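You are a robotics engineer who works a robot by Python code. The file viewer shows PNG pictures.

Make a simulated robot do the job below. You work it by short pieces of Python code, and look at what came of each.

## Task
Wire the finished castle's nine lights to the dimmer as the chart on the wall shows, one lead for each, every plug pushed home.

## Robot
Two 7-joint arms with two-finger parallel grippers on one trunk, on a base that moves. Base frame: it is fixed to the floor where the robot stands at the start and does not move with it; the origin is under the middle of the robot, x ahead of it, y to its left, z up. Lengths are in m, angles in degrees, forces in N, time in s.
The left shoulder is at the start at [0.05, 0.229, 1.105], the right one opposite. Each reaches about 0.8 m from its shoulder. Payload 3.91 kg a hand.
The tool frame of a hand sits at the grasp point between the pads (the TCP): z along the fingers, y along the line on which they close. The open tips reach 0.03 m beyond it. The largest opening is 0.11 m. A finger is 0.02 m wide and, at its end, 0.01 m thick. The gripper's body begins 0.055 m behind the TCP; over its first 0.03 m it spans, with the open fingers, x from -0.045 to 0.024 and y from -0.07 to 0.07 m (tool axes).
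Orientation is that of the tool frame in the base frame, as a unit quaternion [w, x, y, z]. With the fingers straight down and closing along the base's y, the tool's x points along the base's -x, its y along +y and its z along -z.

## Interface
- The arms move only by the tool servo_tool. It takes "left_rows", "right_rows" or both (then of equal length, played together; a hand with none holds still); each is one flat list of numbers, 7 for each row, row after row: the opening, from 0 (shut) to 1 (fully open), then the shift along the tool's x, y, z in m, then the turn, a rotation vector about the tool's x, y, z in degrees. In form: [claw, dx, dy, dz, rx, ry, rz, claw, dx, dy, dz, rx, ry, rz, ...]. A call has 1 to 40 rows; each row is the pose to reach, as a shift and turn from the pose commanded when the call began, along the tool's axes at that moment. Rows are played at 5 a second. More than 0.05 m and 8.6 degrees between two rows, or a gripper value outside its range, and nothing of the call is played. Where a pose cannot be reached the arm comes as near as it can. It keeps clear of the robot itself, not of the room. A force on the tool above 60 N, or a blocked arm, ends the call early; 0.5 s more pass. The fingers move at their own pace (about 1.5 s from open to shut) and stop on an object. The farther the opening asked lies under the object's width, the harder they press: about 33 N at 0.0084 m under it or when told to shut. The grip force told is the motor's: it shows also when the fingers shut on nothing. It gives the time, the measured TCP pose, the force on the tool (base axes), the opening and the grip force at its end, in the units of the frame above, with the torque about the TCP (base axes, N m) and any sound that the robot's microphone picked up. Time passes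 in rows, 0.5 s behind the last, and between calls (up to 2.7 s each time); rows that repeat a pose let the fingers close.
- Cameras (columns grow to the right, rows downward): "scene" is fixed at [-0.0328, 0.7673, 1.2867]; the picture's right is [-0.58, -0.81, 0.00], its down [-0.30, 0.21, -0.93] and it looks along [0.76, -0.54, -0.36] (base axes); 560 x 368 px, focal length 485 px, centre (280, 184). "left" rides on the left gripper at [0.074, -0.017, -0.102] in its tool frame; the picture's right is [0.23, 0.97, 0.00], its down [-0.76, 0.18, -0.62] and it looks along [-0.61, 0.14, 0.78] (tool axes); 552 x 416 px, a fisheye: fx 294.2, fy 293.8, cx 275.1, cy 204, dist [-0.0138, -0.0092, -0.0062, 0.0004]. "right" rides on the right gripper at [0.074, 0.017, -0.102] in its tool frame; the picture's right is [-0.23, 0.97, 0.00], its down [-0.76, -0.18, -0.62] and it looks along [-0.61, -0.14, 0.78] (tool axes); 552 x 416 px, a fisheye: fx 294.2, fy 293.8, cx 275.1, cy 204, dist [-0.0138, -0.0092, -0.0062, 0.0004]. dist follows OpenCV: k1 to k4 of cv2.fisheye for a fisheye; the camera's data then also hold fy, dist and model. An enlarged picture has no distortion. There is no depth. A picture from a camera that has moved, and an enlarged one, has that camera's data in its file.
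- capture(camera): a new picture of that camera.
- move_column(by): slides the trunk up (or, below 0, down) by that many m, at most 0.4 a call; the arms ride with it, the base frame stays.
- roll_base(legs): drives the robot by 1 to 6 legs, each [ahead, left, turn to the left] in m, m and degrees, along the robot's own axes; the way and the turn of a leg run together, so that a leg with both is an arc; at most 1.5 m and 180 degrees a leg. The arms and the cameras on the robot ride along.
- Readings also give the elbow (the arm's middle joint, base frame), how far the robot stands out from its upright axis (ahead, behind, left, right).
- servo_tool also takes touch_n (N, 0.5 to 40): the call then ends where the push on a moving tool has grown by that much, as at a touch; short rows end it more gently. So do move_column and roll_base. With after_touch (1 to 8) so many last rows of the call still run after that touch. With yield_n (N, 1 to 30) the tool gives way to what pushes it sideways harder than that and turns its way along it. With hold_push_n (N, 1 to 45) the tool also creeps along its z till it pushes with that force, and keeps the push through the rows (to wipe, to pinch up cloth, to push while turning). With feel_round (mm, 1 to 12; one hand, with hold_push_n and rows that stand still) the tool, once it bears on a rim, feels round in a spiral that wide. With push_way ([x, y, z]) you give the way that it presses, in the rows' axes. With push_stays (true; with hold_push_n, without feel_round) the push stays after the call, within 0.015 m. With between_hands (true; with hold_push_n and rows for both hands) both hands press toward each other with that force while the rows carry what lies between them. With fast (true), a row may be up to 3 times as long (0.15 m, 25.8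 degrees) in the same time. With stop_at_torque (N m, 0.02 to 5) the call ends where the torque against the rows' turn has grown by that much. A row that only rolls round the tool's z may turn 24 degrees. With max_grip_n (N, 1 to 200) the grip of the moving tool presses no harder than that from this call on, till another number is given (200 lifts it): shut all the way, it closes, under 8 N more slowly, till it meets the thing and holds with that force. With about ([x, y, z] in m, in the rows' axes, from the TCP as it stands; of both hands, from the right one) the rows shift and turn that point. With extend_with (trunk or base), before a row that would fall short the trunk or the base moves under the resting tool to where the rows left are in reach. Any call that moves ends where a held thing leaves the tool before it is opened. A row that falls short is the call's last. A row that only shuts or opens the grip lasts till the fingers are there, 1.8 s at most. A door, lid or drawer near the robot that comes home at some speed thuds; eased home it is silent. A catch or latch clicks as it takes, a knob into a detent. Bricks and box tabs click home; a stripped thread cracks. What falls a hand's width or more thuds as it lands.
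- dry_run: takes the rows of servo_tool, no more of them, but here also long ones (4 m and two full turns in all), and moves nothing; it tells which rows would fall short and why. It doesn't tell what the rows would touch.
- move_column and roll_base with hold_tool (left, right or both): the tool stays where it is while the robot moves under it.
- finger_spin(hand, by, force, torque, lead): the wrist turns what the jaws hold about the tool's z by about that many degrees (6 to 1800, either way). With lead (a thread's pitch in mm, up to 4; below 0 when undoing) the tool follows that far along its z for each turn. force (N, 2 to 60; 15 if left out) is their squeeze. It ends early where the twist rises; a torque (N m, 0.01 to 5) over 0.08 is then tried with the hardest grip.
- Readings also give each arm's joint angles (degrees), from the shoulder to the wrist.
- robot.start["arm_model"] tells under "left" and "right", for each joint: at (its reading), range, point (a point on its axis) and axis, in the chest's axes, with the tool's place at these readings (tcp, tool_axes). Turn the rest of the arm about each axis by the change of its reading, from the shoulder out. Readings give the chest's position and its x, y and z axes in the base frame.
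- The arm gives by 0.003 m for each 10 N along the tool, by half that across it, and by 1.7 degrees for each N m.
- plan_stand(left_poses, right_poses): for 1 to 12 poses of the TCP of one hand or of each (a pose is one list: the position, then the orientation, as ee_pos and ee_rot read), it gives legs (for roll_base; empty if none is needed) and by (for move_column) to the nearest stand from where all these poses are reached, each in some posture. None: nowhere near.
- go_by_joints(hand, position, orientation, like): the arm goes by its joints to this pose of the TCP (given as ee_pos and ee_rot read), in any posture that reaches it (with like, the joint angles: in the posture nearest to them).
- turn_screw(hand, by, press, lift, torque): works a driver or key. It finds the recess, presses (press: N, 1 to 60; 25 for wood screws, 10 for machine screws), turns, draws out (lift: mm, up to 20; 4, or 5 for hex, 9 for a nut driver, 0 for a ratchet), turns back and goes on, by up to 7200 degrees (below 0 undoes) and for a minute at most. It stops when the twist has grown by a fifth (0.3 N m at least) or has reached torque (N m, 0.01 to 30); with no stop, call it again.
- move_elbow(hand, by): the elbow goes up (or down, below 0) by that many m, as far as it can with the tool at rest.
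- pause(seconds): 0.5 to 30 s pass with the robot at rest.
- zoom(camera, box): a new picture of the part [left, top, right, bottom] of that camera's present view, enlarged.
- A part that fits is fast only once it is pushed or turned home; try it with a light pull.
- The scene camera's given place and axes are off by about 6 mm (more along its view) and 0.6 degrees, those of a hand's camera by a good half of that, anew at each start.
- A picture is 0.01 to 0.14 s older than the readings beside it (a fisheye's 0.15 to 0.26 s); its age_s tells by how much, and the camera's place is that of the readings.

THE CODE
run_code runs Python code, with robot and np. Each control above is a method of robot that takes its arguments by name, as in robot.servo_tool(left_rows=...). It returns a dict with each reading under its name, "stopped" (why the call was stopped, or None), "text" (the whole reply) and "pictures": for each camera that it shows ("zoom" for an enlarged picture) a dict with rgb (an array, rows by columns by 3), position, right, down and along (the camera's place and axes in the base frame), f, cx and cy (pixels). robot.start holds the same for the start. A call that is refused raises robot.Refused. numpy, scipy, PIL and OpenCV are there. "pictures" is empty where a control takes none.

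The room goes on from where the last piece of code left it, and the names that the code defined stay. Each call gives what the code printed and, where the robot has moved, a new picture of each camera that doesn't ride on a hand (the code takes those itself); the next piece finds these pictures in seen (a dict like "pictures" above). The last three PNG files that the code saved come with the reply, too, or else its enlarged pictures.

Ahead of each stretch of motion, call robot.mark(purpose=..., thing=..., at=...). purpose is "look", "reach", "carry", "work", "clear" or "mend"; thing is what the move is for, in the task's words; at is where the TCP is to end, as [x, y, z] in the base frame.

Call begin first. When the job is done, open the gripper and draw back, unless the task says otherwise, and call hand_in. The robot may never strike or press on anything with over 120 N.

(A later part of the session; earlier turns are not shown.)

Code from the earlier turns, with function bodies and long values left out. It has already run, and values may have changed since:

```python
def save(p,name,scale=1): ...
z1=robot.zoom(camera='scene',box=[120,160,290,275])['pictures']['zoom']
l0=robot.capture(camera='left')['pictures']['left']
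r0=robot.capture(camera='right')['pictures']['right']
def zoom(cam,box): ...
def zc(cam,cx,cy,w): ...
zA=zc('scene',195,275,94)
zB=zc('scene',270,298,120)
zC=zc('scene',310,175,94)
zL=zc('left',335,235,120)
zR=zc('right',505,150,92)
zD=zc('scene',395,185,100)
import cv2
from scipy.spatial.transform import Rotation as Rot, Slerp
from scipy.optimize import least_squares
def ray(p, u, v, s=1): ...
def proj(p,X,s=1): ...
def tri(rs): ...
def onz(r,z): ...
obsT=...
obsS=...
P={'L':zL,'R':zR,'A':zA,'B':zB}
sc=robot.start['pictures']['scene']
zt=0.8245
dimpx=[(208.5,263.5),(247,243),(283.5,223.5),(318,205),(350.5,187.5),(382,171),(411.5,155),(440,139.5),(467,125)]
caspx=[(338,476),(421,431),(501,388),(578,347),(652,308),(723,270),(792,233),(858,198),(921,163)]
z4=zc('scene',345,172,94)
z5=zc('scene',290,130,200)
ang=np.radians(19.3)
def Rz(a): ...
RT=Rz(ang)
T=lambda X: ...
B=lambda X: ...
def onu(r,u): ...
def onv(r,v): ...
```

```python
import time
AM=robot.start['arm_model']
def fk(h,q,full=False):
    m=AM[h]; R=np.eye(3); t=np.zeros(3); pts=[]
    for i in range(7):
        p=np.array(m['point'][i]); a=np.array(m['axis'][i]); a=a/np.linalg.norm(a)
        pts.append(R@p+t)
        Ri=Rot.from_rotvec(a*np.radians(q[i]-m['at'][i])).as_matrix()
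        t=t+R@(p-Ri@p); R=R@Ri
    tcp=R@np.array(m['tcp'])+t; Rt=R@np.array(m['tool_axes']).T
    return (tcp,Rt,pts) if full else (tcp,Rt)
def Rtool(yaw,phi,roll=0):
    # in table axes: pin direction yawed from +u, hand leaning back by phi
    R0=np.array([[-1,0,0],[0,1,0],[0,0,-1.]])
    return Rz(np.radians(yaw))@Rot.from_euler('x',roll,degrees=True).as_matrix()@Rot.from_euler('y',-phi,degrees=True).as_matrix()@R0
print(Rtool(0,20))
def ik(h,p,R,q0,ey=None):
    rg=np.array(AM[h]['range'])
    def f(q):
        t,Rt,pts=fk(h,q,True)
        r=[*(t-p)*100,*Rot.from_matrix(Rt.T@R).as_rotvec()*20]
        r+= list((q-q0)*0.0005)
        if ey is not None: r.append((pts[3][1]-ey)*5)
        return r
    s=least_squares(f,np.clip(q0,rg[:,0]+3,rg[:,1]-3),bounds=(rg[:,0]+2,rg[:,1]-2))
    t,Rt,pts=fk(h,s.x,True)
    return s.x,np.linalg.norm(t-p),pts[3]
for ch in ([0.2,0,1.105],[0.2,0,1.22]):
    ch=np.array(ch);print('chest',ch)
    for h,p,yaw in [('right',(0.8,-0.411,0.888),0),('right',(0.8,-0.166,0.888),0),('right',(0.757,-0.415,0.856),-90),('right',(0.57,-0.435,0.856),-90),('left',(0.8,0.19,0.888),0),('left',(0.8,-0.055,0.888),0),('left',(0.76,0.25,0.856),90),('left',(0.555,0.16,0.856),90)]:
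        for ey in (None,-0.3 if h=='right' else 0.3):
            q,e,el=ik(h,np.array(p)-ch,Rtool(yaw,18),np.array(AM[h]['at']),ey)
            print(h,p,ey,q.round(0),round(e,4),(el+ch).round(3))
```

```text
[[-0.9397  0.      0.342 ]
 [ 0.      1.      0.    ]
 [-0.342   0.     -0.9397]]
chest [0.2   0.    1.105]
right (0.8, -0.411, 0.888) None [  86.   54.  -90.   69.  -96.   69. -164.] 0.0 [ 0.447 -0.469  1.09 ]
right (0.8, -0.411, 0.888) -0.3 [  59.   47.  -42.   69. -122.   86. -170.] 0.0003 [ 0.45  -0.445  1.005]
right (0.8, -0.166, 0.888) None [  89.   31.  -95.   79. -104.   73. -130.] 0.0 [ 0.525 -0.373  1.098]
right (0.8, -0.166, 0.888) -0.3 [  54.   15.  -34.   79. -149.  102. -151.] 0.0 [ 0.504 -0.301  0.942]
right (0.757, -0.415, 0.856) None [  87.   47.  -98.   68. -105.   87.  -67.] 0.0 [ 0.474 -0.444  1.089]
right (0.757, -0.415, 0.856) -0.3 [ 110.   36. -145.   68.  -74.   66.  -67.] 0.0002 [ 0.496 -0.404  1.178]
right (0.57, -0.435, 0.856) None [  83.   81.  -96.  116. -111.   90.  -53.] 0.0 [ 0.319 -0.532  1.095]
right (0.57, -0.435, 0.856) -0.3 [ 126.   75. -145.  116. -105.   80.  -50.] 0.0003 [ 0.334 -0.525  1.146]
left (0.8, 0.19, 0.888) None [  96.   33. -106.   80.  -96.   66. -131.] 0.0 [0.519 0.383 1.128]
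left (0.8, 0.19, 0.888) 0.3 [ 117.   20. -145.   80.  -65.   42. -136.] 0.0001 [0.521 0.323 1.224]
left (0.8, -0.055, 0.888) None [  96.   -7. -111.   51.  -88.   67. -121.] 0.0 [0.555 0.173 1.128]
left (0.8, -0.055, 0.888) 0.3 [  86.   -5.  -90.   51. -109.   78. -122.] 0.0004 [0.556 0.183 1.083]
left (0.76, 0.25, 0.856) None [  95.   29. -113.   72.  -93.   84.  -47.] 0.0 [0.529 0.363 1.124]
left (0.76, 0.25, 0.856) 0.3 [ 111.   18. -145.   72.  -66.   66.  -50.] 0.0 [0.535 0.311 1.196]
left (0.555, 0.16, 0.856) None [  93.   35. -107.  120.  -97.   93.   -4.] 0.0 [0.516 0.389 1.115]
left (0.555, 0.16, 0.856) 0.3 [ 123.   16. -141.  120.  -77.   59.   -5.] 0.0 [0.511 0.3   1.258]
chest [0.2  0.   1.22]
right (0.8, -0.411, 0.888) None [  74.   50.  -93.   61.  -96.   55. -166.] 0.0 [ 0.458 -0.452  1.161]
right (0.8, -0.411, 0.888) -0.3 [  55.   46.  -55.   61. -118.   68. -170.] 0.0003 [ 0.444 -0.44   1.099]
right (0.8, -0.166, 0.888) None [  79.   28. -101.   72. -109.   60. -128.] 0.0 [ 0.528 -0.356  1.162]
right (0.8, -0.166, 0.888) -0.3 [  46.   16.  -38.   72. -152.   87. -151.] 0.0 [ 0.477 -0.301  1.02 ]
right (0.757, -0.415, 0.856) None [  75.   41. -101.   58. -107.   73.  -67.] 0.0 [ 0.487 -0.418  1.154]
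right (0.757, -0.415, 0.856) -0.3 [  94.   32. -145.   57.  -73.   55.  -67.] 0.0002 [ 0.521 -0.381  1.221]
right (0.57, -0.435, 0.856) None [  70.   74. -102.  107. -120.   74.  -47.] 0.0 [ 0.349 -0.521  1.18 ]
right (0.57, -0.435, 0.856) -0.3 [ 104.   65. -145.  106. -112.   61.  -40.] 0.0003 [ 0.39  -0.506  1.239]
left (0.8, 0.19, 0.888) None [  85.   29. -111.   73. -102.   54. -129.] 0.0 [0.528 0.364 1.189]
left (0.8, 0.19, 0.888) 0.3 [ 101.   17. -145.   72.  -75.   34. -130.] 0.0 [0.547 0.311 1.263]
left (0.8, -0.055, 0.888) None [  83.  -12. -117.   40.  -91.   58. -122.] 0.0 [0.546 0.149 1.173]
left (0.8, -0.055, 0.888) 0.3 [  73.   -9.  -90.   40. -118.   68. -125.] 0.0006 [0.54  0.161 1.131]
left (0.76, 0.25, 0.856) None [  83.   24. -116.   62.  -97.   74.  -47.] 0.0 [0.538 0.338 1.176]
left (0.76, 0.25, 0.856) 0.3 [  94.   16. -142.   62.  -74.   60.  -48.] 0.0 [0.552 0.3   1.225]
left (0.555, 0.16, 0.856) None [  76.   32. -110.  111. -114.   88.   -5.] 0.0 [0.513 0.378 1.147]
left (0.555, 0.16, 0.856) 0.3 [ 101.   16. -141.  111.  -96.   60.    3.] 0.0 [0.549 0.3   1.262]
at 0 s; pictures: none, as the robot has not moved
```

```python
poses=[('right',(0.8,-0.411,0.888),0),('right',(0.8,-0.166,0.888),0),('right',(0.757,-0.415,0.856),-90),('right',(0.57,-0.435,0.856),-90),('right',(0.6,-0.3,1.0),-45),('left',(0.8,0.19,0.888),0),('left',(0.8,-0.055,0.888),0),('left',(0.76,0.25,0.856),90),('left',(0.555,0.16,0.856),90)]
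q0s={'right':np.array([80,40,-75,80,75,-80,50.]),'left':np.array([90,30,-90,90,-95,80,-80.])}
for st in [(0.22,0.08,0,1.15),(0.22,0.10,-10,1.15),(0.2,0.12,-19.3,1.15),(0.22,0.10,-10,1.105)]:
    print(st); Rb=Rz(np.radians(st[2])); ch=np.array([st[0],st[1],st[3]])
    for h,p,yaw in poses:
        q,e,el=ik(h,Rb.T@(np.array(p)-ch),Rb.T@Rtool(yaw,18),q0s[h])
        print('  ',h,p,q.round(0),round(e,4),(Rb@el+ch).round(3))
print([onz(ray(l0,*q,2),0) for q in [(325,32),(525,55)]])
save(zoom('left',[100,0,420,120]),'a.png',2)
```

```text
(0.22, 0.08, 0, 1.15)
   right (0.8, -0.411, 0.888) [ 71.  58. -74.  61.  81. -67.   2.] 0.0 [ 0.442 -0.402  1.097]
   right (0.8, -0.166, 0.888) [ 74.  43. -81.  84.  67. -74.  43.] 0.0 [ 0.502 -0.347  1.088]
   right (0.757, -0.415, 0.856) [ 71.  53. -79.  63.  64. -84. 102.] 0.0 [ 0.462 -0.385  1.087]
   right (0.57, -0.435, 0.856) [ 67.  88. -87. 108.  66. -78. 116.] 0.0 [ 0.299 -0.458  1.138]
   right (0.6, -0.3, 1.0) [ 81.  82. -74. 127.  75. -96.  88.] 0.0 [ 0.332 -0.453  1.146]
   left (0.8, 0.19, 0.888) [  87.   25. -100.   80. -107.   69. -120.] 0.0 [0.559 0.421 1.13 ]
   left (0.8, -0.055, 0.888) [  80.  -21.  -90.   33. -113.   73. -123.] 0.0026 [0.548 0.179 1.102]
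   left (0.76, 0.25, 0.856) [  83.   22. -100.   72. -104.   90.  -37.] 0.0 [0.562 0.406 1.11 ]
   left (0.555, 0.16, 0.856) [  80.   20. -102.  113. -103.   98.    5.] 0.0 [0.563 0.397 1.093]
(0.22, 0.1, -10, 1.15)
   right (0.8, -0.411, 0.888) [ 76.  37. -73.  40.  79. -69.  -9.] 0.0 [ 0.448 -0.347  1.092]
   right (0.8, -0.166, 0.888) [ 76.  28. -82.  71.  68. -72.  34.] 0.0 [ 0.478 -0.31   1.086]
   right (0.757, -0.415, 0.856) [ 75.  33. -81.  42.  63. -82.  92.] 0.0 [ 0.461 -0.33   1.084]
   right (0.57, -0.435, 0.856) [ 66.  72. -81.  97.  63. -83. 109.] 0.0 [ 0.284 -0.437  1.106]
   right (0.6, -0.3, 1.0) [ 81.  67. -74. 117.  73. -97.  82.] 0.0 [ 0.317 -0.432  1.135]
   left (0.8, 0.19, 0.888) [  87.   38. -101.   91. -109.   70. -112.] 0.0 [0.592 0.443 1.134]
   left (0.8, -0.055, 0.888) [  85.   -8. -100.   47. -104.   73. -111.] 0.0 [0.597 0.204 1.12 ]
   left (0.76, 0.25, 0.856) [  83.   35. -100.   84. -103.   91.  -29.] 0.0 [0.596 0.431 1.113]
   left (0.555, 0.16, 0.856) [  79.   28. -102.  119. -102.   98.   13.] 0.0 [0.605 0.392 1.093]
(0.2, 0.12, -19.3, 1.15)
   right (0.8, -0.411, 0.888) [ 80.  11. -59.   8.  67. -63. -26.] 0.0216 [ 0.444 -0.255  1.108]
   right (0.8, -0.166, 0.888) [ 78.   8. -81.  46.  71. -70.  19.] 0.0 [ 0.45  -0.237  1.09 ]
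   right (0.757, -0.415, 0.856) [ 78.   7. -70.   8.  52. -71.  75.] 0.0183 [ 0.453 -0.231  1.093]
   right (0.57, -0.435, 0.856) [ 69.  53. -79.  81.  61. -85. 100.] 0.0 [ 0.273 -0.398  1.082]
   right (0.6, -0.3, 1.0) [ 84.  51. -76. 102.  70. -95.  74.] 0.0 [ 0.296 -0.397  1.131]
   left (0.8, 0.19, 0.888) [  87.   48. -101.   94. -110.   71. -109.] 0.0 [0.605 0.449 1.135]
   left (0.8, -0.055, 0.888) [  85.    2. -100.   51. -105.   73. -108.] 0.0 [0.613 0.211 1.122]
   left (0.76, 0.25, 0.856) [  83.   45. -100.   87. -103.   91.  -27.] 0.0 [0.608 0.438 1.117]
   left (0.555, 0.16, 0.856) [  79.   35. -101.  120. -102.   97.   17.] 0.0 [0.621 0.388 1.097]
(0.22, 0.1, -10, 1.105)
   right (0.8, -0.411, 0.888) [ 80.  39. -73.  43.  79. -73.  -8.] 0.0 [ 0.446 -0.354  1.067]
   right (0.8, -0.166, 0.888) [ 80.  29. -80.  73.  70. -77.  34.] 0.0 [ 0.479 -0.313  1.061]
   right (0.757, -0.415, 0.856) [ 79.  35. -80.  46.  63. -87.  92.] 0.0 [ 0.458 -0.34   1.059]
   right (0.57, -0.435, 0.856) [ 71.  74. -79. 100.  66. -89. 107.] 0.0 [ 0.278 -0.439  1.074]
   right (0.6, -0.3, 1.0) [  87.   66.  -71.  115.   77. -102.   81.] 0.0 [ 0.324 -0.43   1.103]
   left (0.8, 0.19, 0.888) [  91.   39.  -98.   92. -106.   75. -113.] 0.0 [0.591 0.447 1.107]
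   left (0.8, -0.055, 0.888) [  89.   -7.  -98.   49. -102.   77. -112.] 0.0 [0.6   0.209 1.099]
   left (0.76, 0.25, 0.856) [  88.   36.  -99.   86. -100.   95.  -30.] 0.0 [0.595 0.437 1.091]
   left (0.555, 0.16, 0.856) [  88.   28. -102.  121.  -94.   98.   14.] 0.0 [0.61  0.392 1.09 ]
[array([ 0.2511, -0.305 ,  0.    ]), array([0.2455, 0.1374, 0.    ])]
at 0 s; pictures: a.png
```

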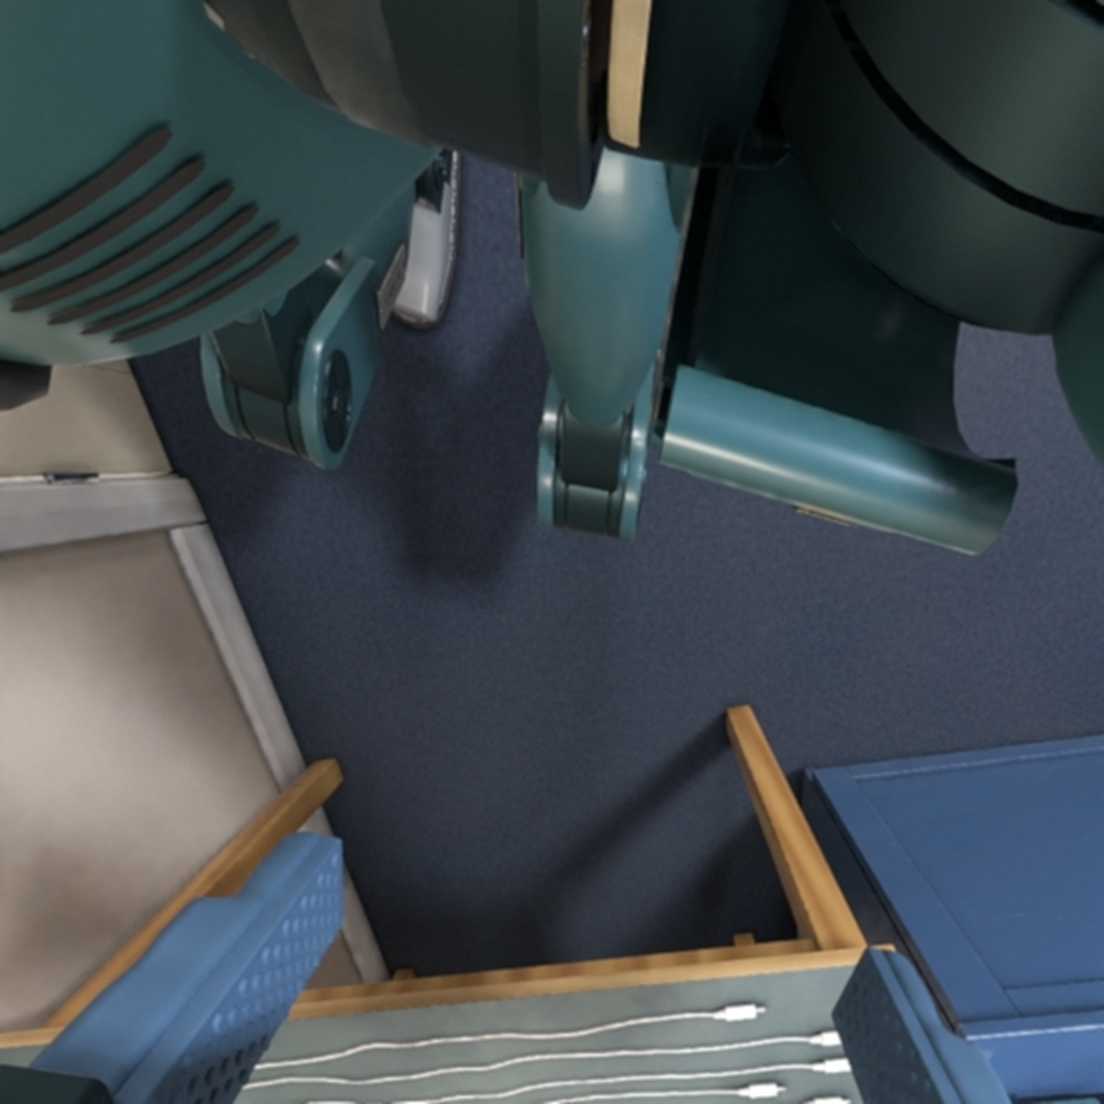

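```python
print('oven top corner',onu(ray(sc,235,427,2),0.70))
S=robot.start
def upd(r):
    global S
    S=r; return r
def pose(h,r=None):
    r=r or S
    q=r[h+'_ee_rot']
    return T(r[h+'_ee_pos']), RT.T@Rot.from_quat([q[1],q[2],q[3],q[0]]).as_matrix()
def ypr(R):
    M=R@np.diag([-1,1,-1.]); e=Rot.from_matrix(M).as_euler('ZXY',degrees=True); return np.array([e[0],-e[2],e[1]])
def show(r=None):
    r=r or S
    for h in ('left','right'):
        p,R=pose(h,r)
        print(h,p,'ypr',ypr(R).round(1),'open',r[h+'_opening'],'grip',r[h+'_finger_force'],'F',T(r[h+'_ft_force']).round(1),'elbow',T(r[h+'_elbow']).round(3),'q',r[h+'_joint angles'])
    print('t',r['clock'],'stopped',r['stopped'],'chest',T(r['chest position']),[l for l in r['text'].split('\n') if 'sound' in l.lower() or 'hear' in l.lower()])
robot.mark(purpose='reach',thing='the leads on the table',at=[float(x) for x in B([0.567,0.024,1.11])])
r=upd(robot.roll_base(legs=[[0.1925,0.164,10.3]]))
print(r['text']);show()
```

```text
oven top corner [0.7    0.4055 1.0343]
clock: 2.4
left_ee_pos: [0.3589, 0.4026, 1.1847]
left_ee_rot: [0.0, -0.089, 0.996, -0.001]
left_ft_force: [-0.3, -0.1, 0.7]
left_torque: [0.0, -0.01, -0.02]
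left_opening: 0.1101
left_finger_force: 0.1
left_joint angles: [132.2, 51.5, -72.1, 124.0, -35.8, 111.5, -91.8]
left_elbow: [0.2889, 0.666, 1.2522]
right_ee_pos: [0.5267, 0.2111, 1.1096]
right_ee_rot: [0.0, -0.09, 0.996, -0.001]
right_ft_force: [-0.5, -0.6, -0.2]
right_torque: [0.0, -0.02, -0.01]
right_opening: 0.1101
right_finger_force: 0.1
right_joint angles: [107.9, 19.7, -73.1, 103.6, -67.3, 107.3, -90.1]
right_elbow: [0.5582, -0.0694, 1.202]
trunk travel left (down, up): [-0.325, 0.178]
robot x, y, heading: [0.1773, 0.1819, 10.5]
stands out: [0.405, 0.295, 0.525, 0.376]
chest position: [0.1767, 0.1787, 1.1052]
chest axes: [[0.9838, 0.179, -0.0002], [-0.179, 0.9838, -0.0002], [0.0002, 0.0003, 1.0]]
left [0.4718 0.2614 1.1847] ypr [-9.1 -0.  -0.1] open 0.1101 grip 0.1 F [-0.3  0.   0.7] elbow [0.493 0.533 1.252] q [132.2, 51.5, -72.1, 124.0, -35.8, 111.5, -91.8]
right [0.5669 0.0252 1.1096] ypr [-9.  -0.  -0.1] open 0.1101 grip 0.1 F [-0.7 -0.4 -0.2] elbow [ 0.504 -0.25   1.202] q [107.9, 19.7, -73.1, 103.6, -67.3, 107.3, -90.1]
t 2.4 stopped None chest [0.2258 0.1103 1.1052] []
at 2 s; pictures: scene
```

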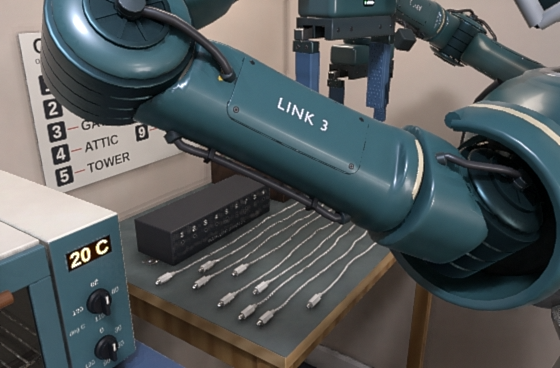

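```python
l1=robot.capture(camera='left')['pictures']['left']
r1=robot.capture(camera='right')['pictures']['right']
save(l1,'a.png',2);save(r1,'b.png',2)
save(zc('scene',350,60,140),'c.png',2)
```

```text
at 2 s; pictures: a.png, b.png, c.png
```

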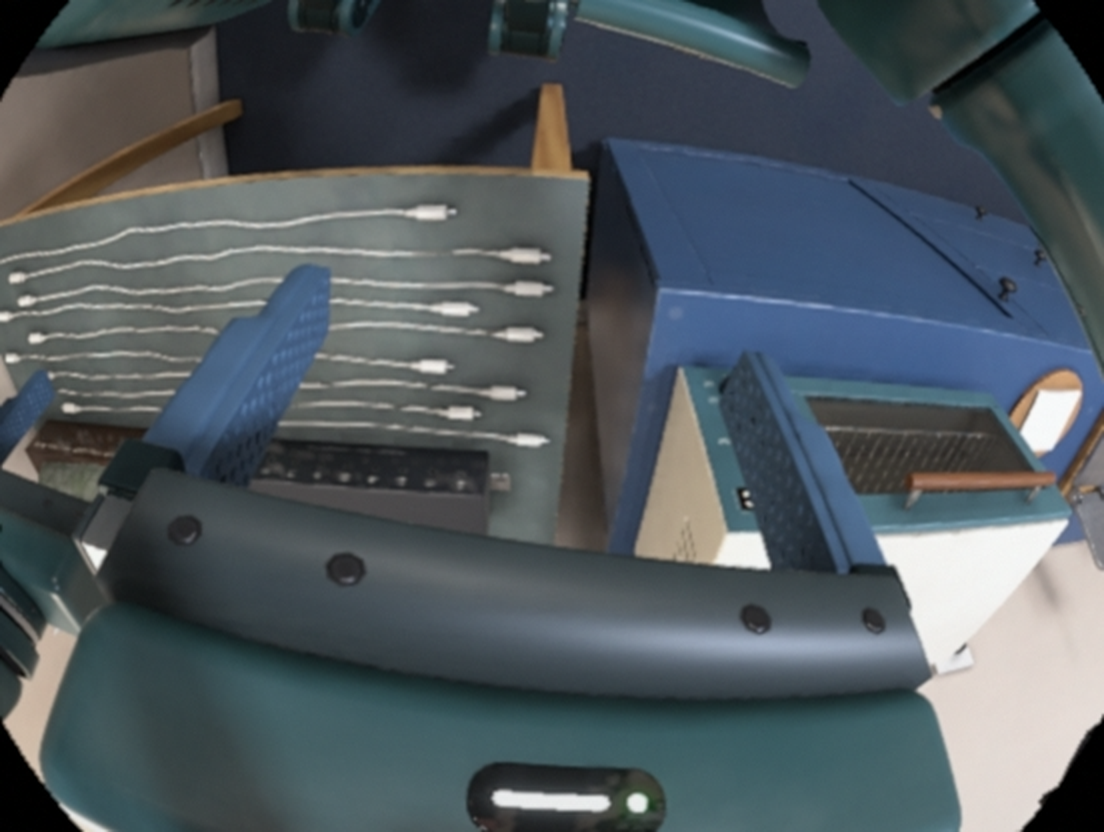

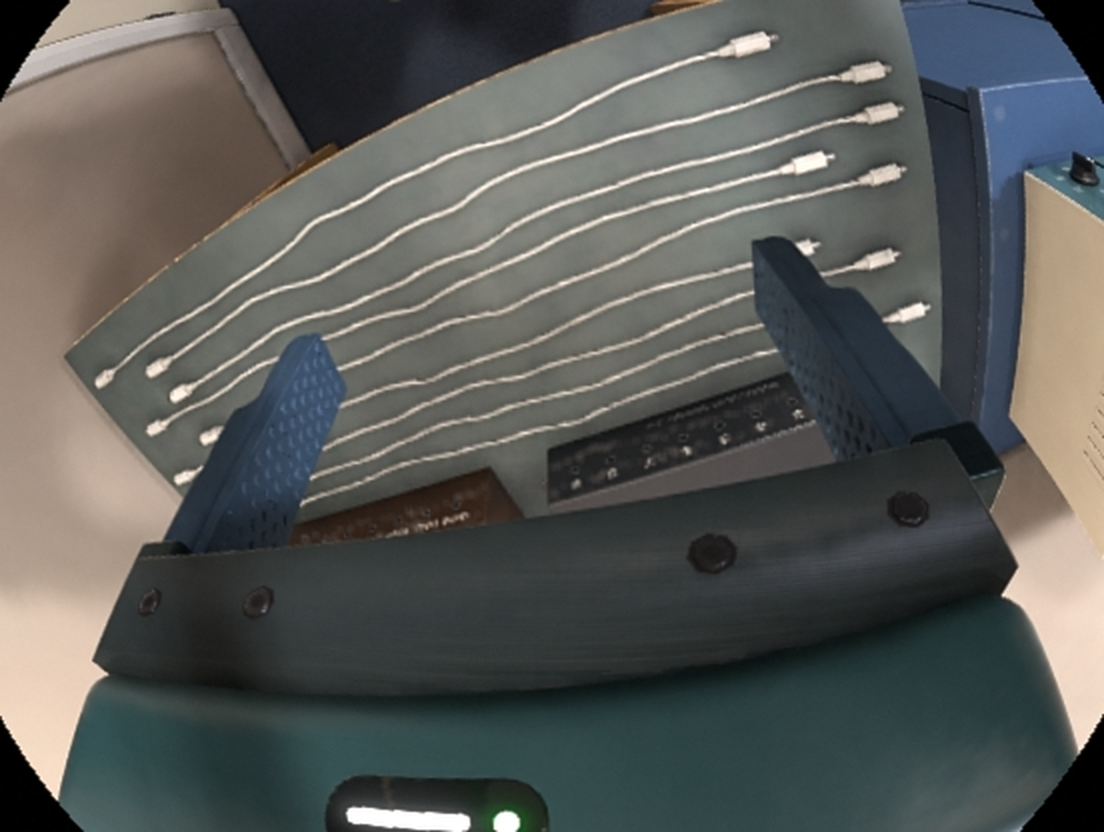

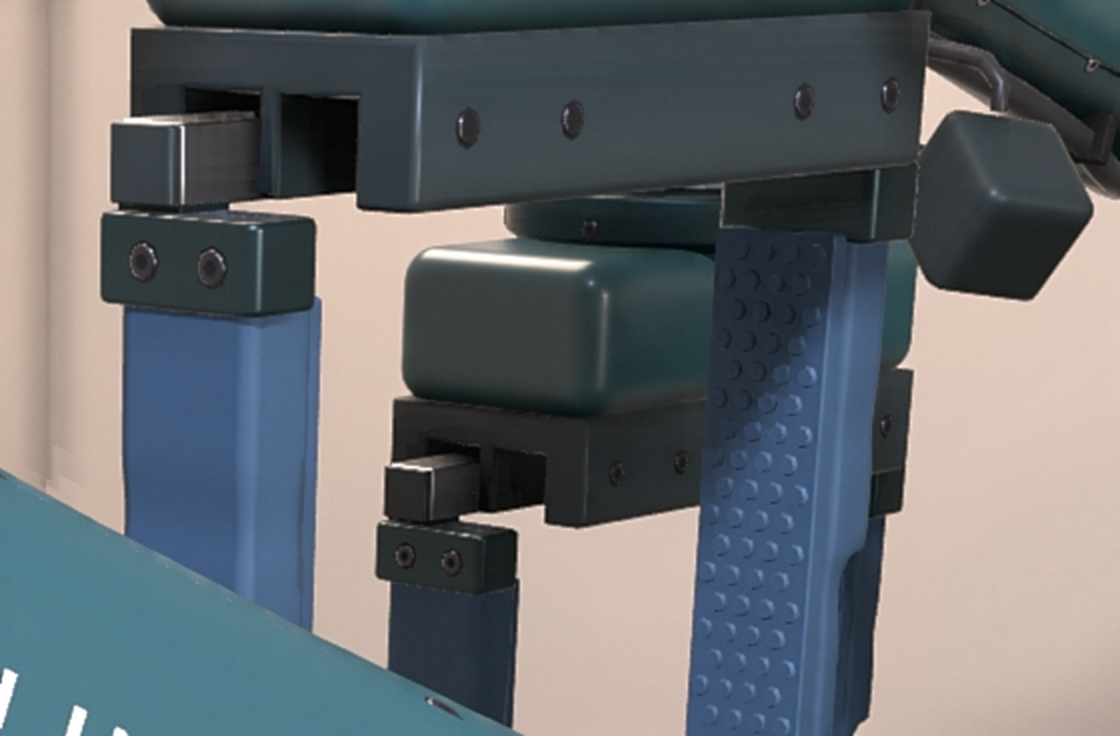

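```python
def zsq(cam,cx,cy,w):
    return zoom(cam,[cx-w/2,cy-w/2,cx+w/2,cy+w/2])
Z={}
Z['l1_sock']=zsq('left',190,230,130); Z['l1_plug']=zsq('left',238,162,135)
Z['r1_sock']=zsq('right',340,215,140); Z['r1_plug']=zsq('right',410,90,150)
Z['r1_cas']=zsq('right',200,255,120);Z['r1_rpl']=zsq('right',85,205,90)
Z['lf1']=zsq('left',150,160,70);Z['lf2']=zsq('left',380,200,70)
Z['rf1']=zsq('right',152,192,70);Z['rf2']=zsq('right',398,145,70)
def mosaic(ps,name,cols=2,scale=1):
    ims=[p['rgb'] if isinstance(p,dict) else p for p in ps]
    H=max(i.shape[0] for i in ims);W=max(i.shape[1] for i in ims)
    rows=(len(ims)+cols-1)//cols
    M=np.zeros((H*rows,W*cols,3),np.uint8)
    for k,i in enumerate(ims): M[(k//cols)*H:(k//cols)*H+i.shape[0],(k%cols)*W:(k%cols)*W+i.shape[1]]=i
    save({'rgb':M},name,scale)
mosaic([Z['l1_sock'],Z['l1_plug'],Z['r1_sock'],Z['r1_plug']],'a.png')
mosaic([Z['lf1'],Z['lf2'],Z['rf1'],Z['rf2']],'b.png')
mosaic([Z['r1_cas'],Z['r1_rpl']],'c.png')
S1=S
for k,z in Z.items(): print(k,z['f'],z['cx'],z['cy'])
```

```text
l1_sock 1067.6 625.1 164.5
l1_plug 1098.5 431.7 452.0
r1_sock 1043.8 18.3 230.5
r1_plug 600.9 -125.2 621.7
r1_cas 1161.5 611.4 43.4
r1_rpl 1047.3 1117.6 271.1
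lf1 1773.7 1113.4 579.2
lf2 1981.9 -480.2 305.5
rf1 1860.5 1127.5 362.0
rf2 1745.6 -540.3 675.1
at 2 s; pictures: a.png, b.png, c.png
```

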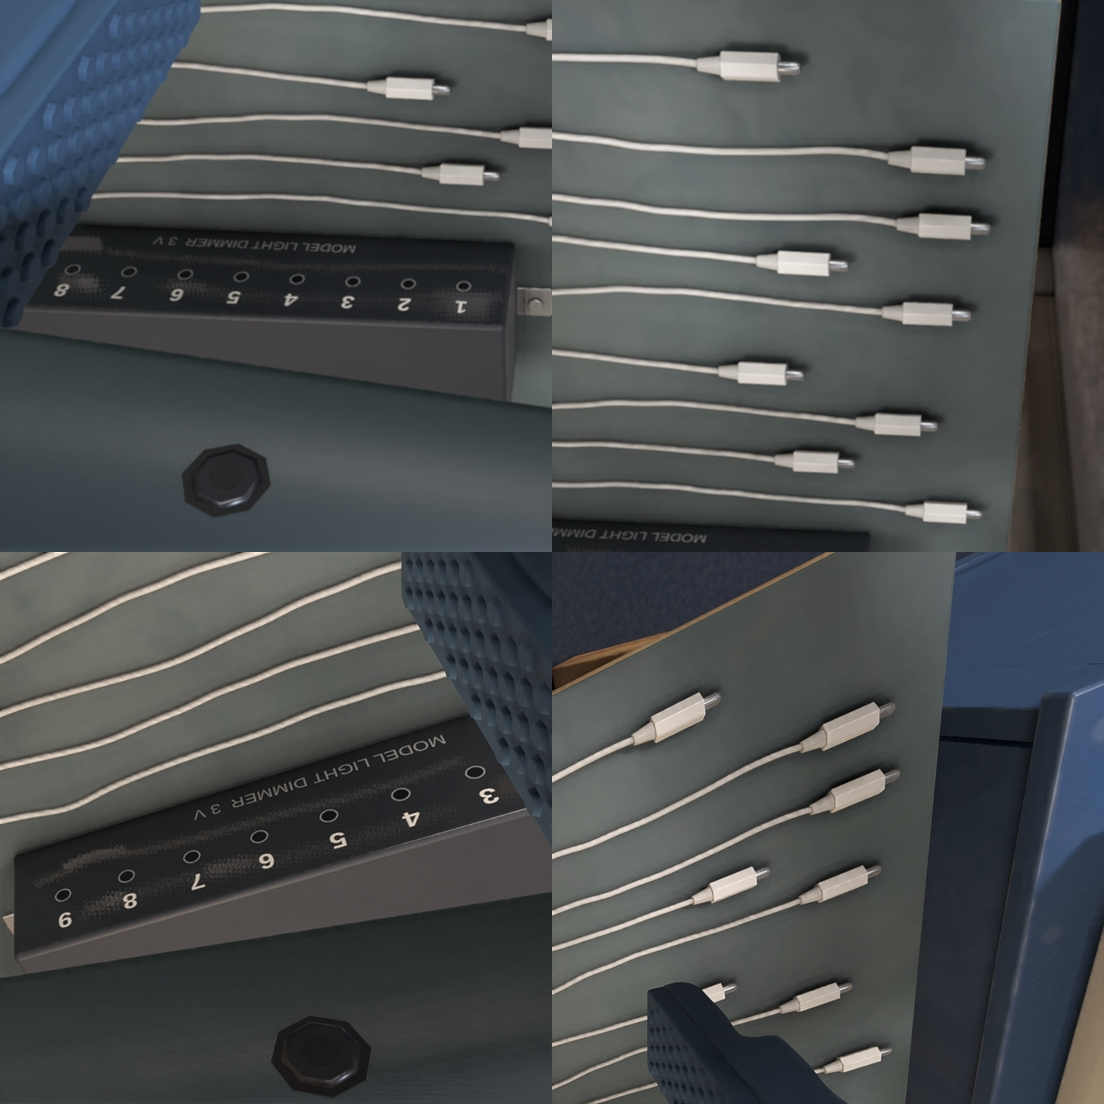

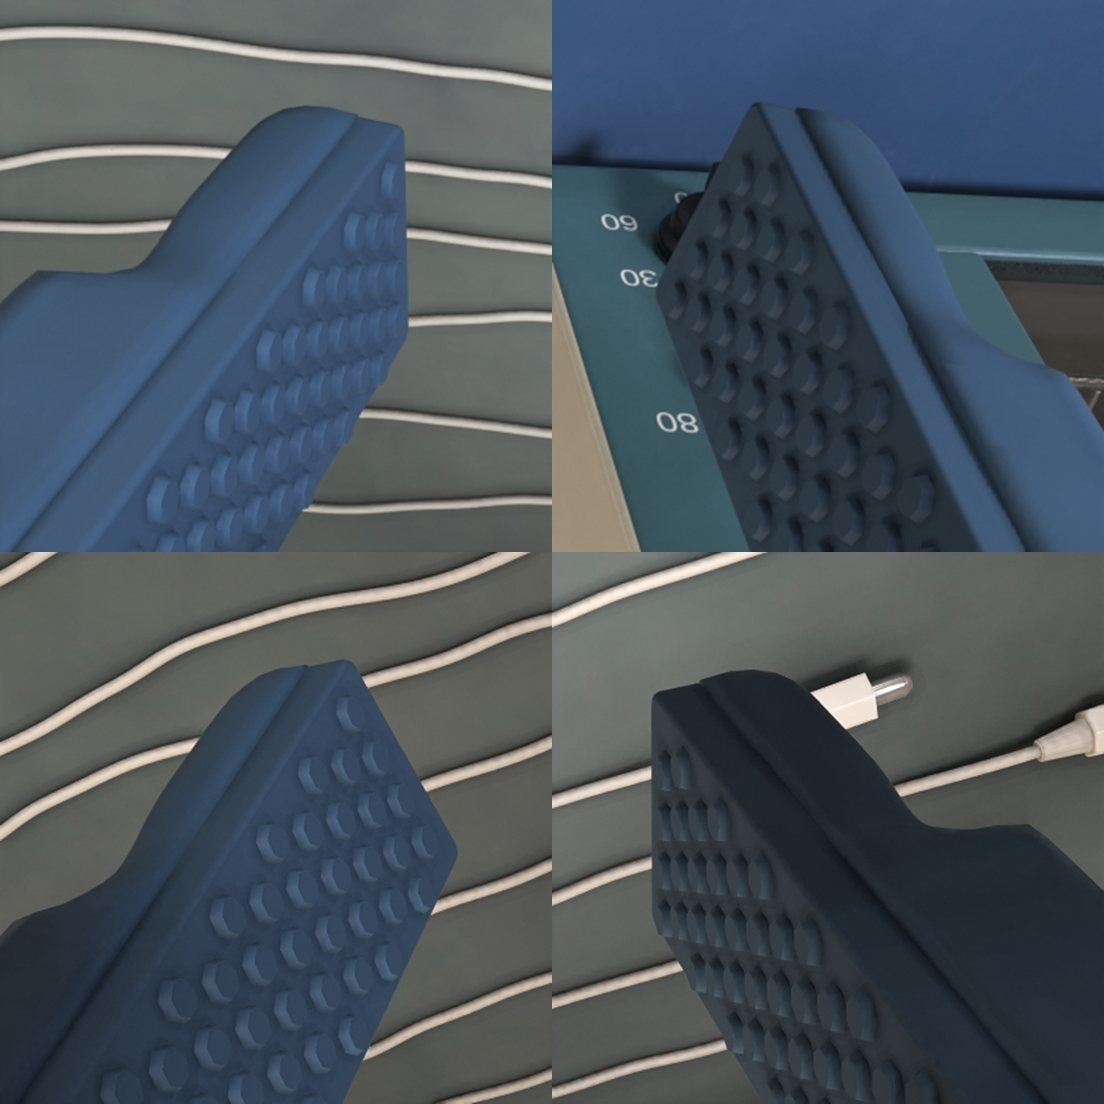

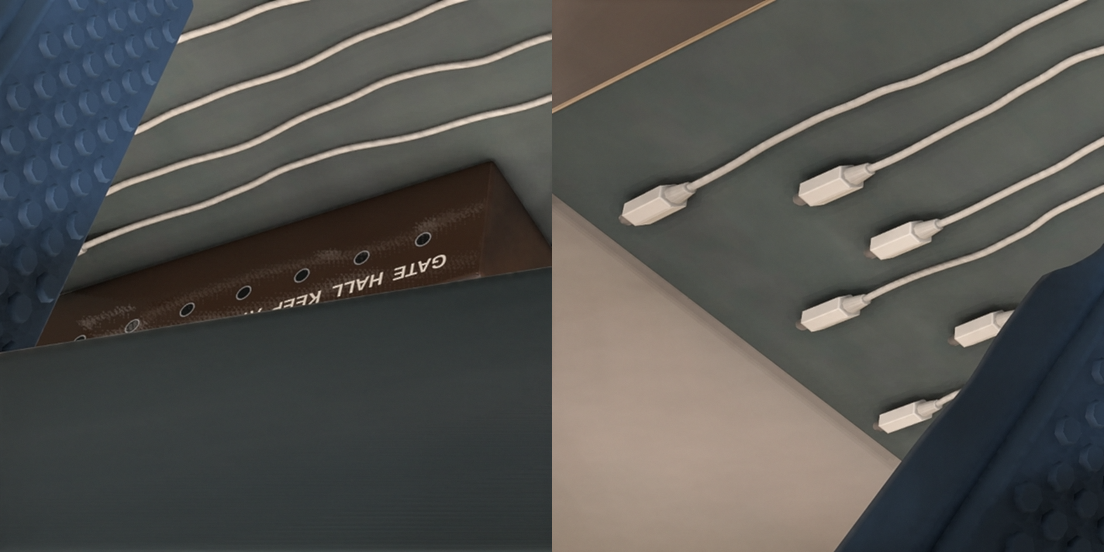

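```python
from scipy.ndimage import map_coordinates, gaussian_filter
from scipy.optimize import minimize
def campose(p):
    R=np.stack([p['right'],p['down'],p['along']],1); U,_,Vt=np.linalg.svd(R); R=U@Vt
    return T(p['position']), RT.T@R
CAL={'left':np.zeros(6),'right':np.zeros(6),'scene':np.zeros(6)}
def cpose(p,c,noise=None):
    o,R=campose(p)
    o=o+R@c[:3]; R=R@Rot.from_rotvec(c[3:]).as_matrix()
    if noise is not None:
        o=o+noise[:3]; R=Rot.from_rotvec(noise[3:]).as_matrix()@R
    return o,R
def pin(p,c):
    c=np.atleast_2d(c)
    if p.get('model')=='fisheye':
        r=np.hypot(c[:,0],c[:,1])+1e-12; th=np.arctan2(r,c[:,2]); k=p['dist']
        td=th*(1+k[0]*th**2+k[1]*th**4+k[2]*th**6+k[3]*th**8)
        return np.stack([p['f']*td*c[:,0]/r+p['cx'],p['fy']*td*c[:,1]/r+p['cy']],1)
    return np.stack([p['f']*c[:,0]/c[:,2]+p['cx'],p['f']*c[:,1]/c[:,2]+p['cy']],1)
def PR(p,X):
    o,R=cpose(p,CAL[p['cam']]); return pin(p,(np.atleast_2d(X)-o)@R)
def RAY(p,u,v):
    o,R=cpose(p,CAL[p['cam']]); d=R@np.array([(u-p['cx'])/p['f'],(v-p['cy'])/p['f'],1]); return o,d/np.linalg.norm(d)
def gray(p):
    if 'g' not in p: p['g']=p['rgb'].astype(float).mean(2)
    return p['g']
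def samp(g,uv): return map_coordinates(g,[uv[:,1],uv[:,0]],order=1,mode='nearest')
def ringfit(p,X,guess=None,rad=0.0034,srch=4):
    th=np.linspace(0,2*np.pi,48,endpoint=False); c0=PR(p,X)[0]
    circ=lambda r: PR(p,X+np.stack([0*th,r*np.cos(th),r*np.sin(th)],1))-c0
    g=gaussian_filter(gray(p),0.6); g0=np.array(guess if guess is not None else c0,float)
    C1,C2,C3=circ(1e-3),None,None
    def sc_(x):
        r=x[2]; return -(samp(g,x[:2]+C1*r).mean()-0.5*samp(g,x[:2]+C1*(r-0.8)).mean()-0.5*samp(g,x[:2]+C1*(r+0.8)).mean())
    st=max(1.0,np.abs(C1).max()*0.25)
    best=min(((sc_(np.array([g0[0]+a,g0[1]+b,rad*1e3])),a,b) for a in np.arange(-srch,srch+.1,st) for b in np.arange(-srch,srch+.1,st)))
    x0=np.array([g0[0]+best[1],g0[1]+best[2],rad*1e3])
    s=minimize(sc_,x0,method='Nelder-Mead',options={'initial_simplex':np.vstack([x0,x0+np.diag([st*.7,st*.7,0.15])]),'xatol':0.01,'fatol':0.001})
    return s.x[:2],s.x[2],-s.fun
def tag(p,cam,stop): p['cam']=cam;p['stop']=stop;return p
for p in (z1,zA,zB,zC,zD,z4,z5): tag(p,'scene',None)
tag(zL,'left','l0');tag(zR,'right','r0')
for k,p in Z.items(): tag(p,'left' if k[0]=='l' else 'right',k[0]+'1')
# geometry: [u0,v0,z,yaw,pitch] for the dimmer row (D1) and the castle row (GATE)
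G=np.array([0.824,0.192,0.862,0,0.031, 0.824,-0.166,0.862,0,0.0306])
NAMES=['GATE','HALL','KEEP','ATTIC','YARD','CAVE','TURRET','TOWER','PATH']
def sock(n,G_=None):
    g=G if G_ is None else G_
    if isinstance(n,str): i=NAMES.index(n); g=g[5:]
    else: i=n-1
    return np.array([g[0]+i*g[4]*np.sin(g[3]),g[1]-i*g[4]*np.cos(g[3]),g[2]])
OBS=[]  # (picture, kind, id, uv, sigma)
def addring(p,n,guess=None,srch=4,sig=0.4,vb=True):
    c,r,s=ringfit(p,sock(n),guess,srch=srch)
    if vb: print(p['cam'],p['stop'],n,c.round(1),round(r,2),round(s,1))
    OBS.append((p,'sock',n,c,sig))
for i,q in enumerate(dimpx): addring(z1,i+1,q)
for i,q in enumerate(caspx): addring(zC,NAMES[i],np.array(q)/2)
for n,q in [(1,(308,514)),(2,(253,532.5))]: addring(zR,n,q,sig=0.6)
for n,q in zip(range(1,9),[(463,286),(408,284),(352,281),(297,279),(241,276),(185,274),(129,272),(73,269)]): addring(Z['l1_sock'],n,q)
for n,q in zip(range(3,10),[(475,220),(401,242),(329,263),(259,284),(192,305),(126,324),(62,343)]): addring(Z['r1_sock'],n,q)
for n,q in zip(NAMES,[(423,239),(362,257),(302,275),(243,293),(187,310)]): addring(Z['r1_cas'],n,q)
```

```text
scene None 1 [208.5 262.8] 3.54 41.0
scene None 2 [246.8 242.3] 3.52 35.2
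scene None 3 [283.  222.7] 3.54 34.7
scene None 4 [317.4 204.5] 3.52 30.0
scene None 5 [350.4 186.8] 3.48 25.8
scene None 6 [381.5 170. ] 3.52 24.5
scene None 7 [411.3 154. ] 3.49 21.4
scene None 8 [439.8 139. ] 3.53 19.7
scene None 9 [467.  124.2] 3.5 17.8
scene None GATE [168.4 237.6] 3.54 29.9
scene None HALL [210.1 215.4] 3.56 29.1
scene None KEEP [250. 194.] 3.49 29.5
scene None ATTIC [288.4 173.2] 3.56 27.6
scene None YARD [325.3 153.6] 3.48 28.1
scene None CAVE [361.  134.5] 3.49 29.1
scene None TURRET [395.3 116.1] 3.51 22.6
scene None TOWER [428.4  98.5] 3.51 27.2
scene None PATH [460.4  81.3] 3.51 22.2
right r0 1 [307.8 514. ] 3.6 42.4
right r0 2 [252.8 532. ] 3.59 31.4
left l1 1 [463.2 285.8] 3.47 20.9
left l1 2 [407.9 283.5] 3.54 20.7
left l1 3 [352.5 281.2] 3.53 20.5
left l1 4 [296.7 278.7] 3.52 19.0
left l1 5 [240.8 276.3] 3.51 17.5
left l1 6 [184.8 274. ] 3.53 16.6
left l1 7 [128.7 271.5] 3.53 16.2
left l1 8 [ 72.1 269.1] 3.5 15.8
right r1 3 [474.8 219.8] 3.6 56.1
right r1 4 [400.4 241.9] 3.58 52.1
right r1 5 [328.4 263.3] 3.62 46.6
right r1 6 [258.9 284.2] 3.59 43.2
right r1 7 [191.3 304.2] 3.58 40.6
right r1 8 [126.  323.7] 3.58 38.3
right r1 9 [ 62.6 342.7] 3.59 38.1
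right r1 GATE [422.7 238.8] 3.58 41.5
right r1 HALL [361.1 257.2] 3.55 37.2
right r1 KEEP [301.3 275. ] 3.55 36.8
right r1 ATTIC [243.2 292.3] 3.57 37.1
right r1 YARD [186.7 309.2] 3.56 35.1
at 2 s; pictures: none, as the robot has not moved
```

```python
for k in P:
    for i,q in obsT[k].items(): OBS.append((P[k],'pt',('T',i),np.array(q)/2-0.25,1.5 if k in 'LR' else 2.5))
    for i,q in obsS[k].items(): OBS.append((P[k],'pt',('S',i),np.array(q)/2-0.25,1.2))
for i,t,s in [(8,(800,69),(696,64)),(7,(985,163),(888,158)),(6,(991,228),(896,224)),(5,(848,266),(756,260)),(4,(971,316),(882,312)),(3,(803,375),(719,371)),(2,(938,426),(856,422)),(1,(854,463),(775,460)),(0,(981,514),(905,510))]:
    OBS.append((Z['l1_plug'],'pt',('T',i),np.array(t)-[552,0],1.5));OBS.append((Z['l1_plug'],'pt',('S',i),np.array(s)-[552,0],1.2))
for i,t,s in [(8,(720,696),(634,739)),(7,(893,706),(802,748)),(6,(900,773),(811,808)),(5,(770,871),(693,901)),(4,(879,869),(801,900)),(2,(852,986),(781,1009)),(0,(892,1051),(828,1069))]:
    OBS.append((Z['r1_plug'],'pt',('T',i),np.array(t)-[552,552],1.5));OBS.append((Z['r1_plug'],'pt',('S',i),np.array(s)-[552,552],1.2))
for i,q in [(8,(691,188)),(7,(871,168)),(6,(940,223)),(5,(867,298))]: OBS.append((Z['r1_rpl'],'pt',('RS',i),np.array(q)-[552,0],1.5))
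for i,q in zip(range(1,9),[(133,237),(158,311),(386,251),(365,381),(608,337),(580,439),(731,468),(953,383)]):
    if i>=5: OBS.append((zD,'pt',('RS',i),np.array(q)/2,1.5))
# pad corners: (sx, sy, opening)
for k,sy,a,b in [('lf1',-1,(403,125),(409,332)),('lf2',1,(203,100),(104,290)),('rf1',-1,(347,106),(459,302)),('rf2',1,(100,141),(100,365))]:
    OBS.append((Z[k],'fing',(1,sy,0.11),np.array(a,float),3));OBS.append((Z[k],'fing',(-1,sy,0.11),np.array(b,float),3))
# nominal mounts from readings
MNT={}
for h,p in (('left',l1),('right',r1)):
    o,R=campose(p);tp,tR=pose(h,S1); MNT[h]=(tR.T@(o-tp),tR.T@R); print(h,MNT[h])
FG=np.array([0.01,0.0005,0.03])
PTS={};NOISE={}
def BA(vb=True):
    global G,FG
    pk=sorted({o[2] for o in OBS if o[1]=='pt'},key=str)
    for k in pk:
        if k not in PTS: PTS[k]=tri([RAY(o[0],*o[3]) for o in OBS if o[1]=='pt' and o[2]==k])[0]
    sk=sorted({o[0]['stop'] for o in OBS if o[0]['stop']})
    x0=np.concatenate([CAL['left'],CAL['right'],CAL['scene'],G,FG]+[PTS[k] for k in pk]+[NOISE.get(k,np.zeros(6)) for k in sk])
    def unpack(x):
        cal={'left':x[0:6],'right':x[6:12],'scene':x[12:18]};g=x[18:28];fg=x[28:31]
        pts={k:x[31+3*i:34+3*i] for i,k in enumerate(pk)};n0=31+3*len(pk)
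        return cal,g,fg,pts,{k:x[n0+6*i:n0+6*i+6] for i,k in enumerate(sk)}
    def res(x,parts=False):
        cal,g,fg,pts,nz=unpack(x);r=[];cache={}
        for p,kind,i,uv,sg in OBS:
            if kind=='fing':
                c=cal[p['cam']];o,R=MNT[p['cam']];o=o+R@c[:3];R=R@Rot.from_rotvec(c[3:]).as_matrix()
                X=np.array([i[0]*fg[0],i[1]*(i[2]/2+fg[1]),fg[2]])
            else:
                key=(p['cam'],p['stop'])
                if key not in cache: cache[key]=cpose(p,cal[p['cam']],nz.get(p['stop']))
                o,R=cache[key]; X=sock(i,g) if kind=='sock' else pts[i]
            r.append((pin(p,(X-o)@R)[0]-uv)/sg)
        if parts: return r
        r=list(np.concatenate(r))
        for c,s in (('left',.6),('right',.6),('scene',1)): r+=list(cal[c][:3]/(0.005*s))+list(cal[c][3:]/np.radians(0.5*s))
        r+=list((fg-[0.01,0.0005,0.03])/[0.0005,0.0005,0.0007])
        for k in sk: r+=list(nz[k][:3]/0.0004)+list(nz[k][3:]/np.radians(0.07))
        zs=np.array([pts[k][2] for k in pk if k[0] in('T','S','RS')]); r+=list((zs-zs.mean())/0.0004)
        return np.array(r)
    s=least_squares(res,x0,x_scale=1e-3,loss='soft_l1',f_scale=2,max_nfev=12)
    cal,G,FG,pts,nz=unpack(s.x);CAL.update(cal);PTS.update(pts);NOISE.update(nz)
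    sd=np.sqrt(np.diag(np.linalg.inv(s.jac.T@s.jac)))
    if vb:
        for j,c in enumerate(('left','right','scene')): print(c,(CAL[c][:3]*1e3).round(2),np.degrees(CAL[c][3:]).round(2),'sd',(sd[6*j:6*j+3]*1e3).round(2),np.degrees(sd[6*j+3:6*j+6]).round(2))
        print('G',G.round(5),'sd mm',(sd[18:28]*1e3).round(2));print('FG',FG)
        rr=res(s.x,True)
        for kind in ('sock','pt','fing'): print(kind,np.sqrt(np.mean([np.sum(a**2)/2 for a,o in zip(rr,OBS) if o[1]==kind])).round(2))
        print({k:np.r_[v[:3]*1e3,np.degrees(v[3:])].round(2).tolist() for k,v in nz.items()})
BA()
for k,v in PTS.items(): print(k,v)
```

```text
left (array([ 0.0742, -0.0167, -0.1032]), array([[ 0.2285, -0.7615, -0.6065],
       [ 0.9735,  0.1795,  0.1415],
       [ 0.0011, -0.6228,  0.7824]]))
right (array([ 0.0729,  0.0172, -0.0999]), array([[-0.2275, -0.7605, -0.6082],
       [ 0.9738, -0.1793, -0.1401],
       [-0.0025, -0.6241,  0.7814]]))
left [ 1.68 -3.76 -2.24] [ 0.02 -0.11  0.07] sd [0.68 0.78 1.55] [0.14 0.12 0.1 ]
right [3.51 1.08 1.64] [0.02 0.02 0.06] sd [0.39 0.79 1.45] [0.17 0.12 0.09]
scene [-1.17  0.3  -0.81] [ 0.04 -0.   -0.03] sd [1.89 2.22 2.53] [0.12 0.11 0.13]
G [ 0.8235  0.1935  0.8633  0.0007  0.0308  0.8262 -0.1666  0.8623  0.0003  0.0307] sd mm [1.86 0.97 2.11 2.48 0.12 2.14 1.72 2.2  2.72 0.17]
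FG [0.0098 0.0012 0.0286]
sock 1.7
pt 1.08
fing 3.09
{'l0': [-0.0, -1.11, -0.24, -0.04, 0.02, -0.05], 'l1': [-0.42, -0.88, 1.39, -0.03, -0.03, -0.09], 'r0': [0.32, 0.02, 0.13, 0.0, -0.03, 0.0], 'r1': [-0.3, -0.38, -0.62, 0.02, 0.05, -0.05]}
('RS', 5) [ 0.6547 -0.428   0.8222]
('RS', 6) [ 0.6329 -0.3578  0.8247]
('RS', 7) [ 0.5994 -0.3633  0.8238]
('RS', 8) [ 0.578  -0.4481  0.8216]
('S', 0) [0.7993 0.2394 0.8304]
('S', 1) [0.7689 0.1682 0.8299]
('S', 2) [0.7399 0.2117 0.8299]
('S', 3) [0.713  0.1428 0.8295]
('S', 4) [0.6715 0.2248 0.8303]
('S', 5) [0.6479 0.1656 0.8299]
('S', 6) [0.6239 0.2309 0.8301]
('S', 7) [0.5926 0.2266 0.83  ]
('S', 8) [0.5565 0.1465 0.8302]
('T', 0) [0.8008 0.2822 0.8302]
('T', 1) [0.7695 0.2112 0.8301]
('T', 2) [0.7407 0.2549 0.8299]
('T', 3) [0.7127 0.1858 0.8302]
('T', 4) [0.6717 0.268  0.8298]
('T', 5) [0.6486 0.2089 0.8299]
('T', 6) [0.6244 0.2746 0.8295]
('T', 7) [0.5924 0.2699 0.8295]
('T', 8) [0.5561 0.1897 0.8299]
at 2 s; pictures: none, as the robot has not moved
```

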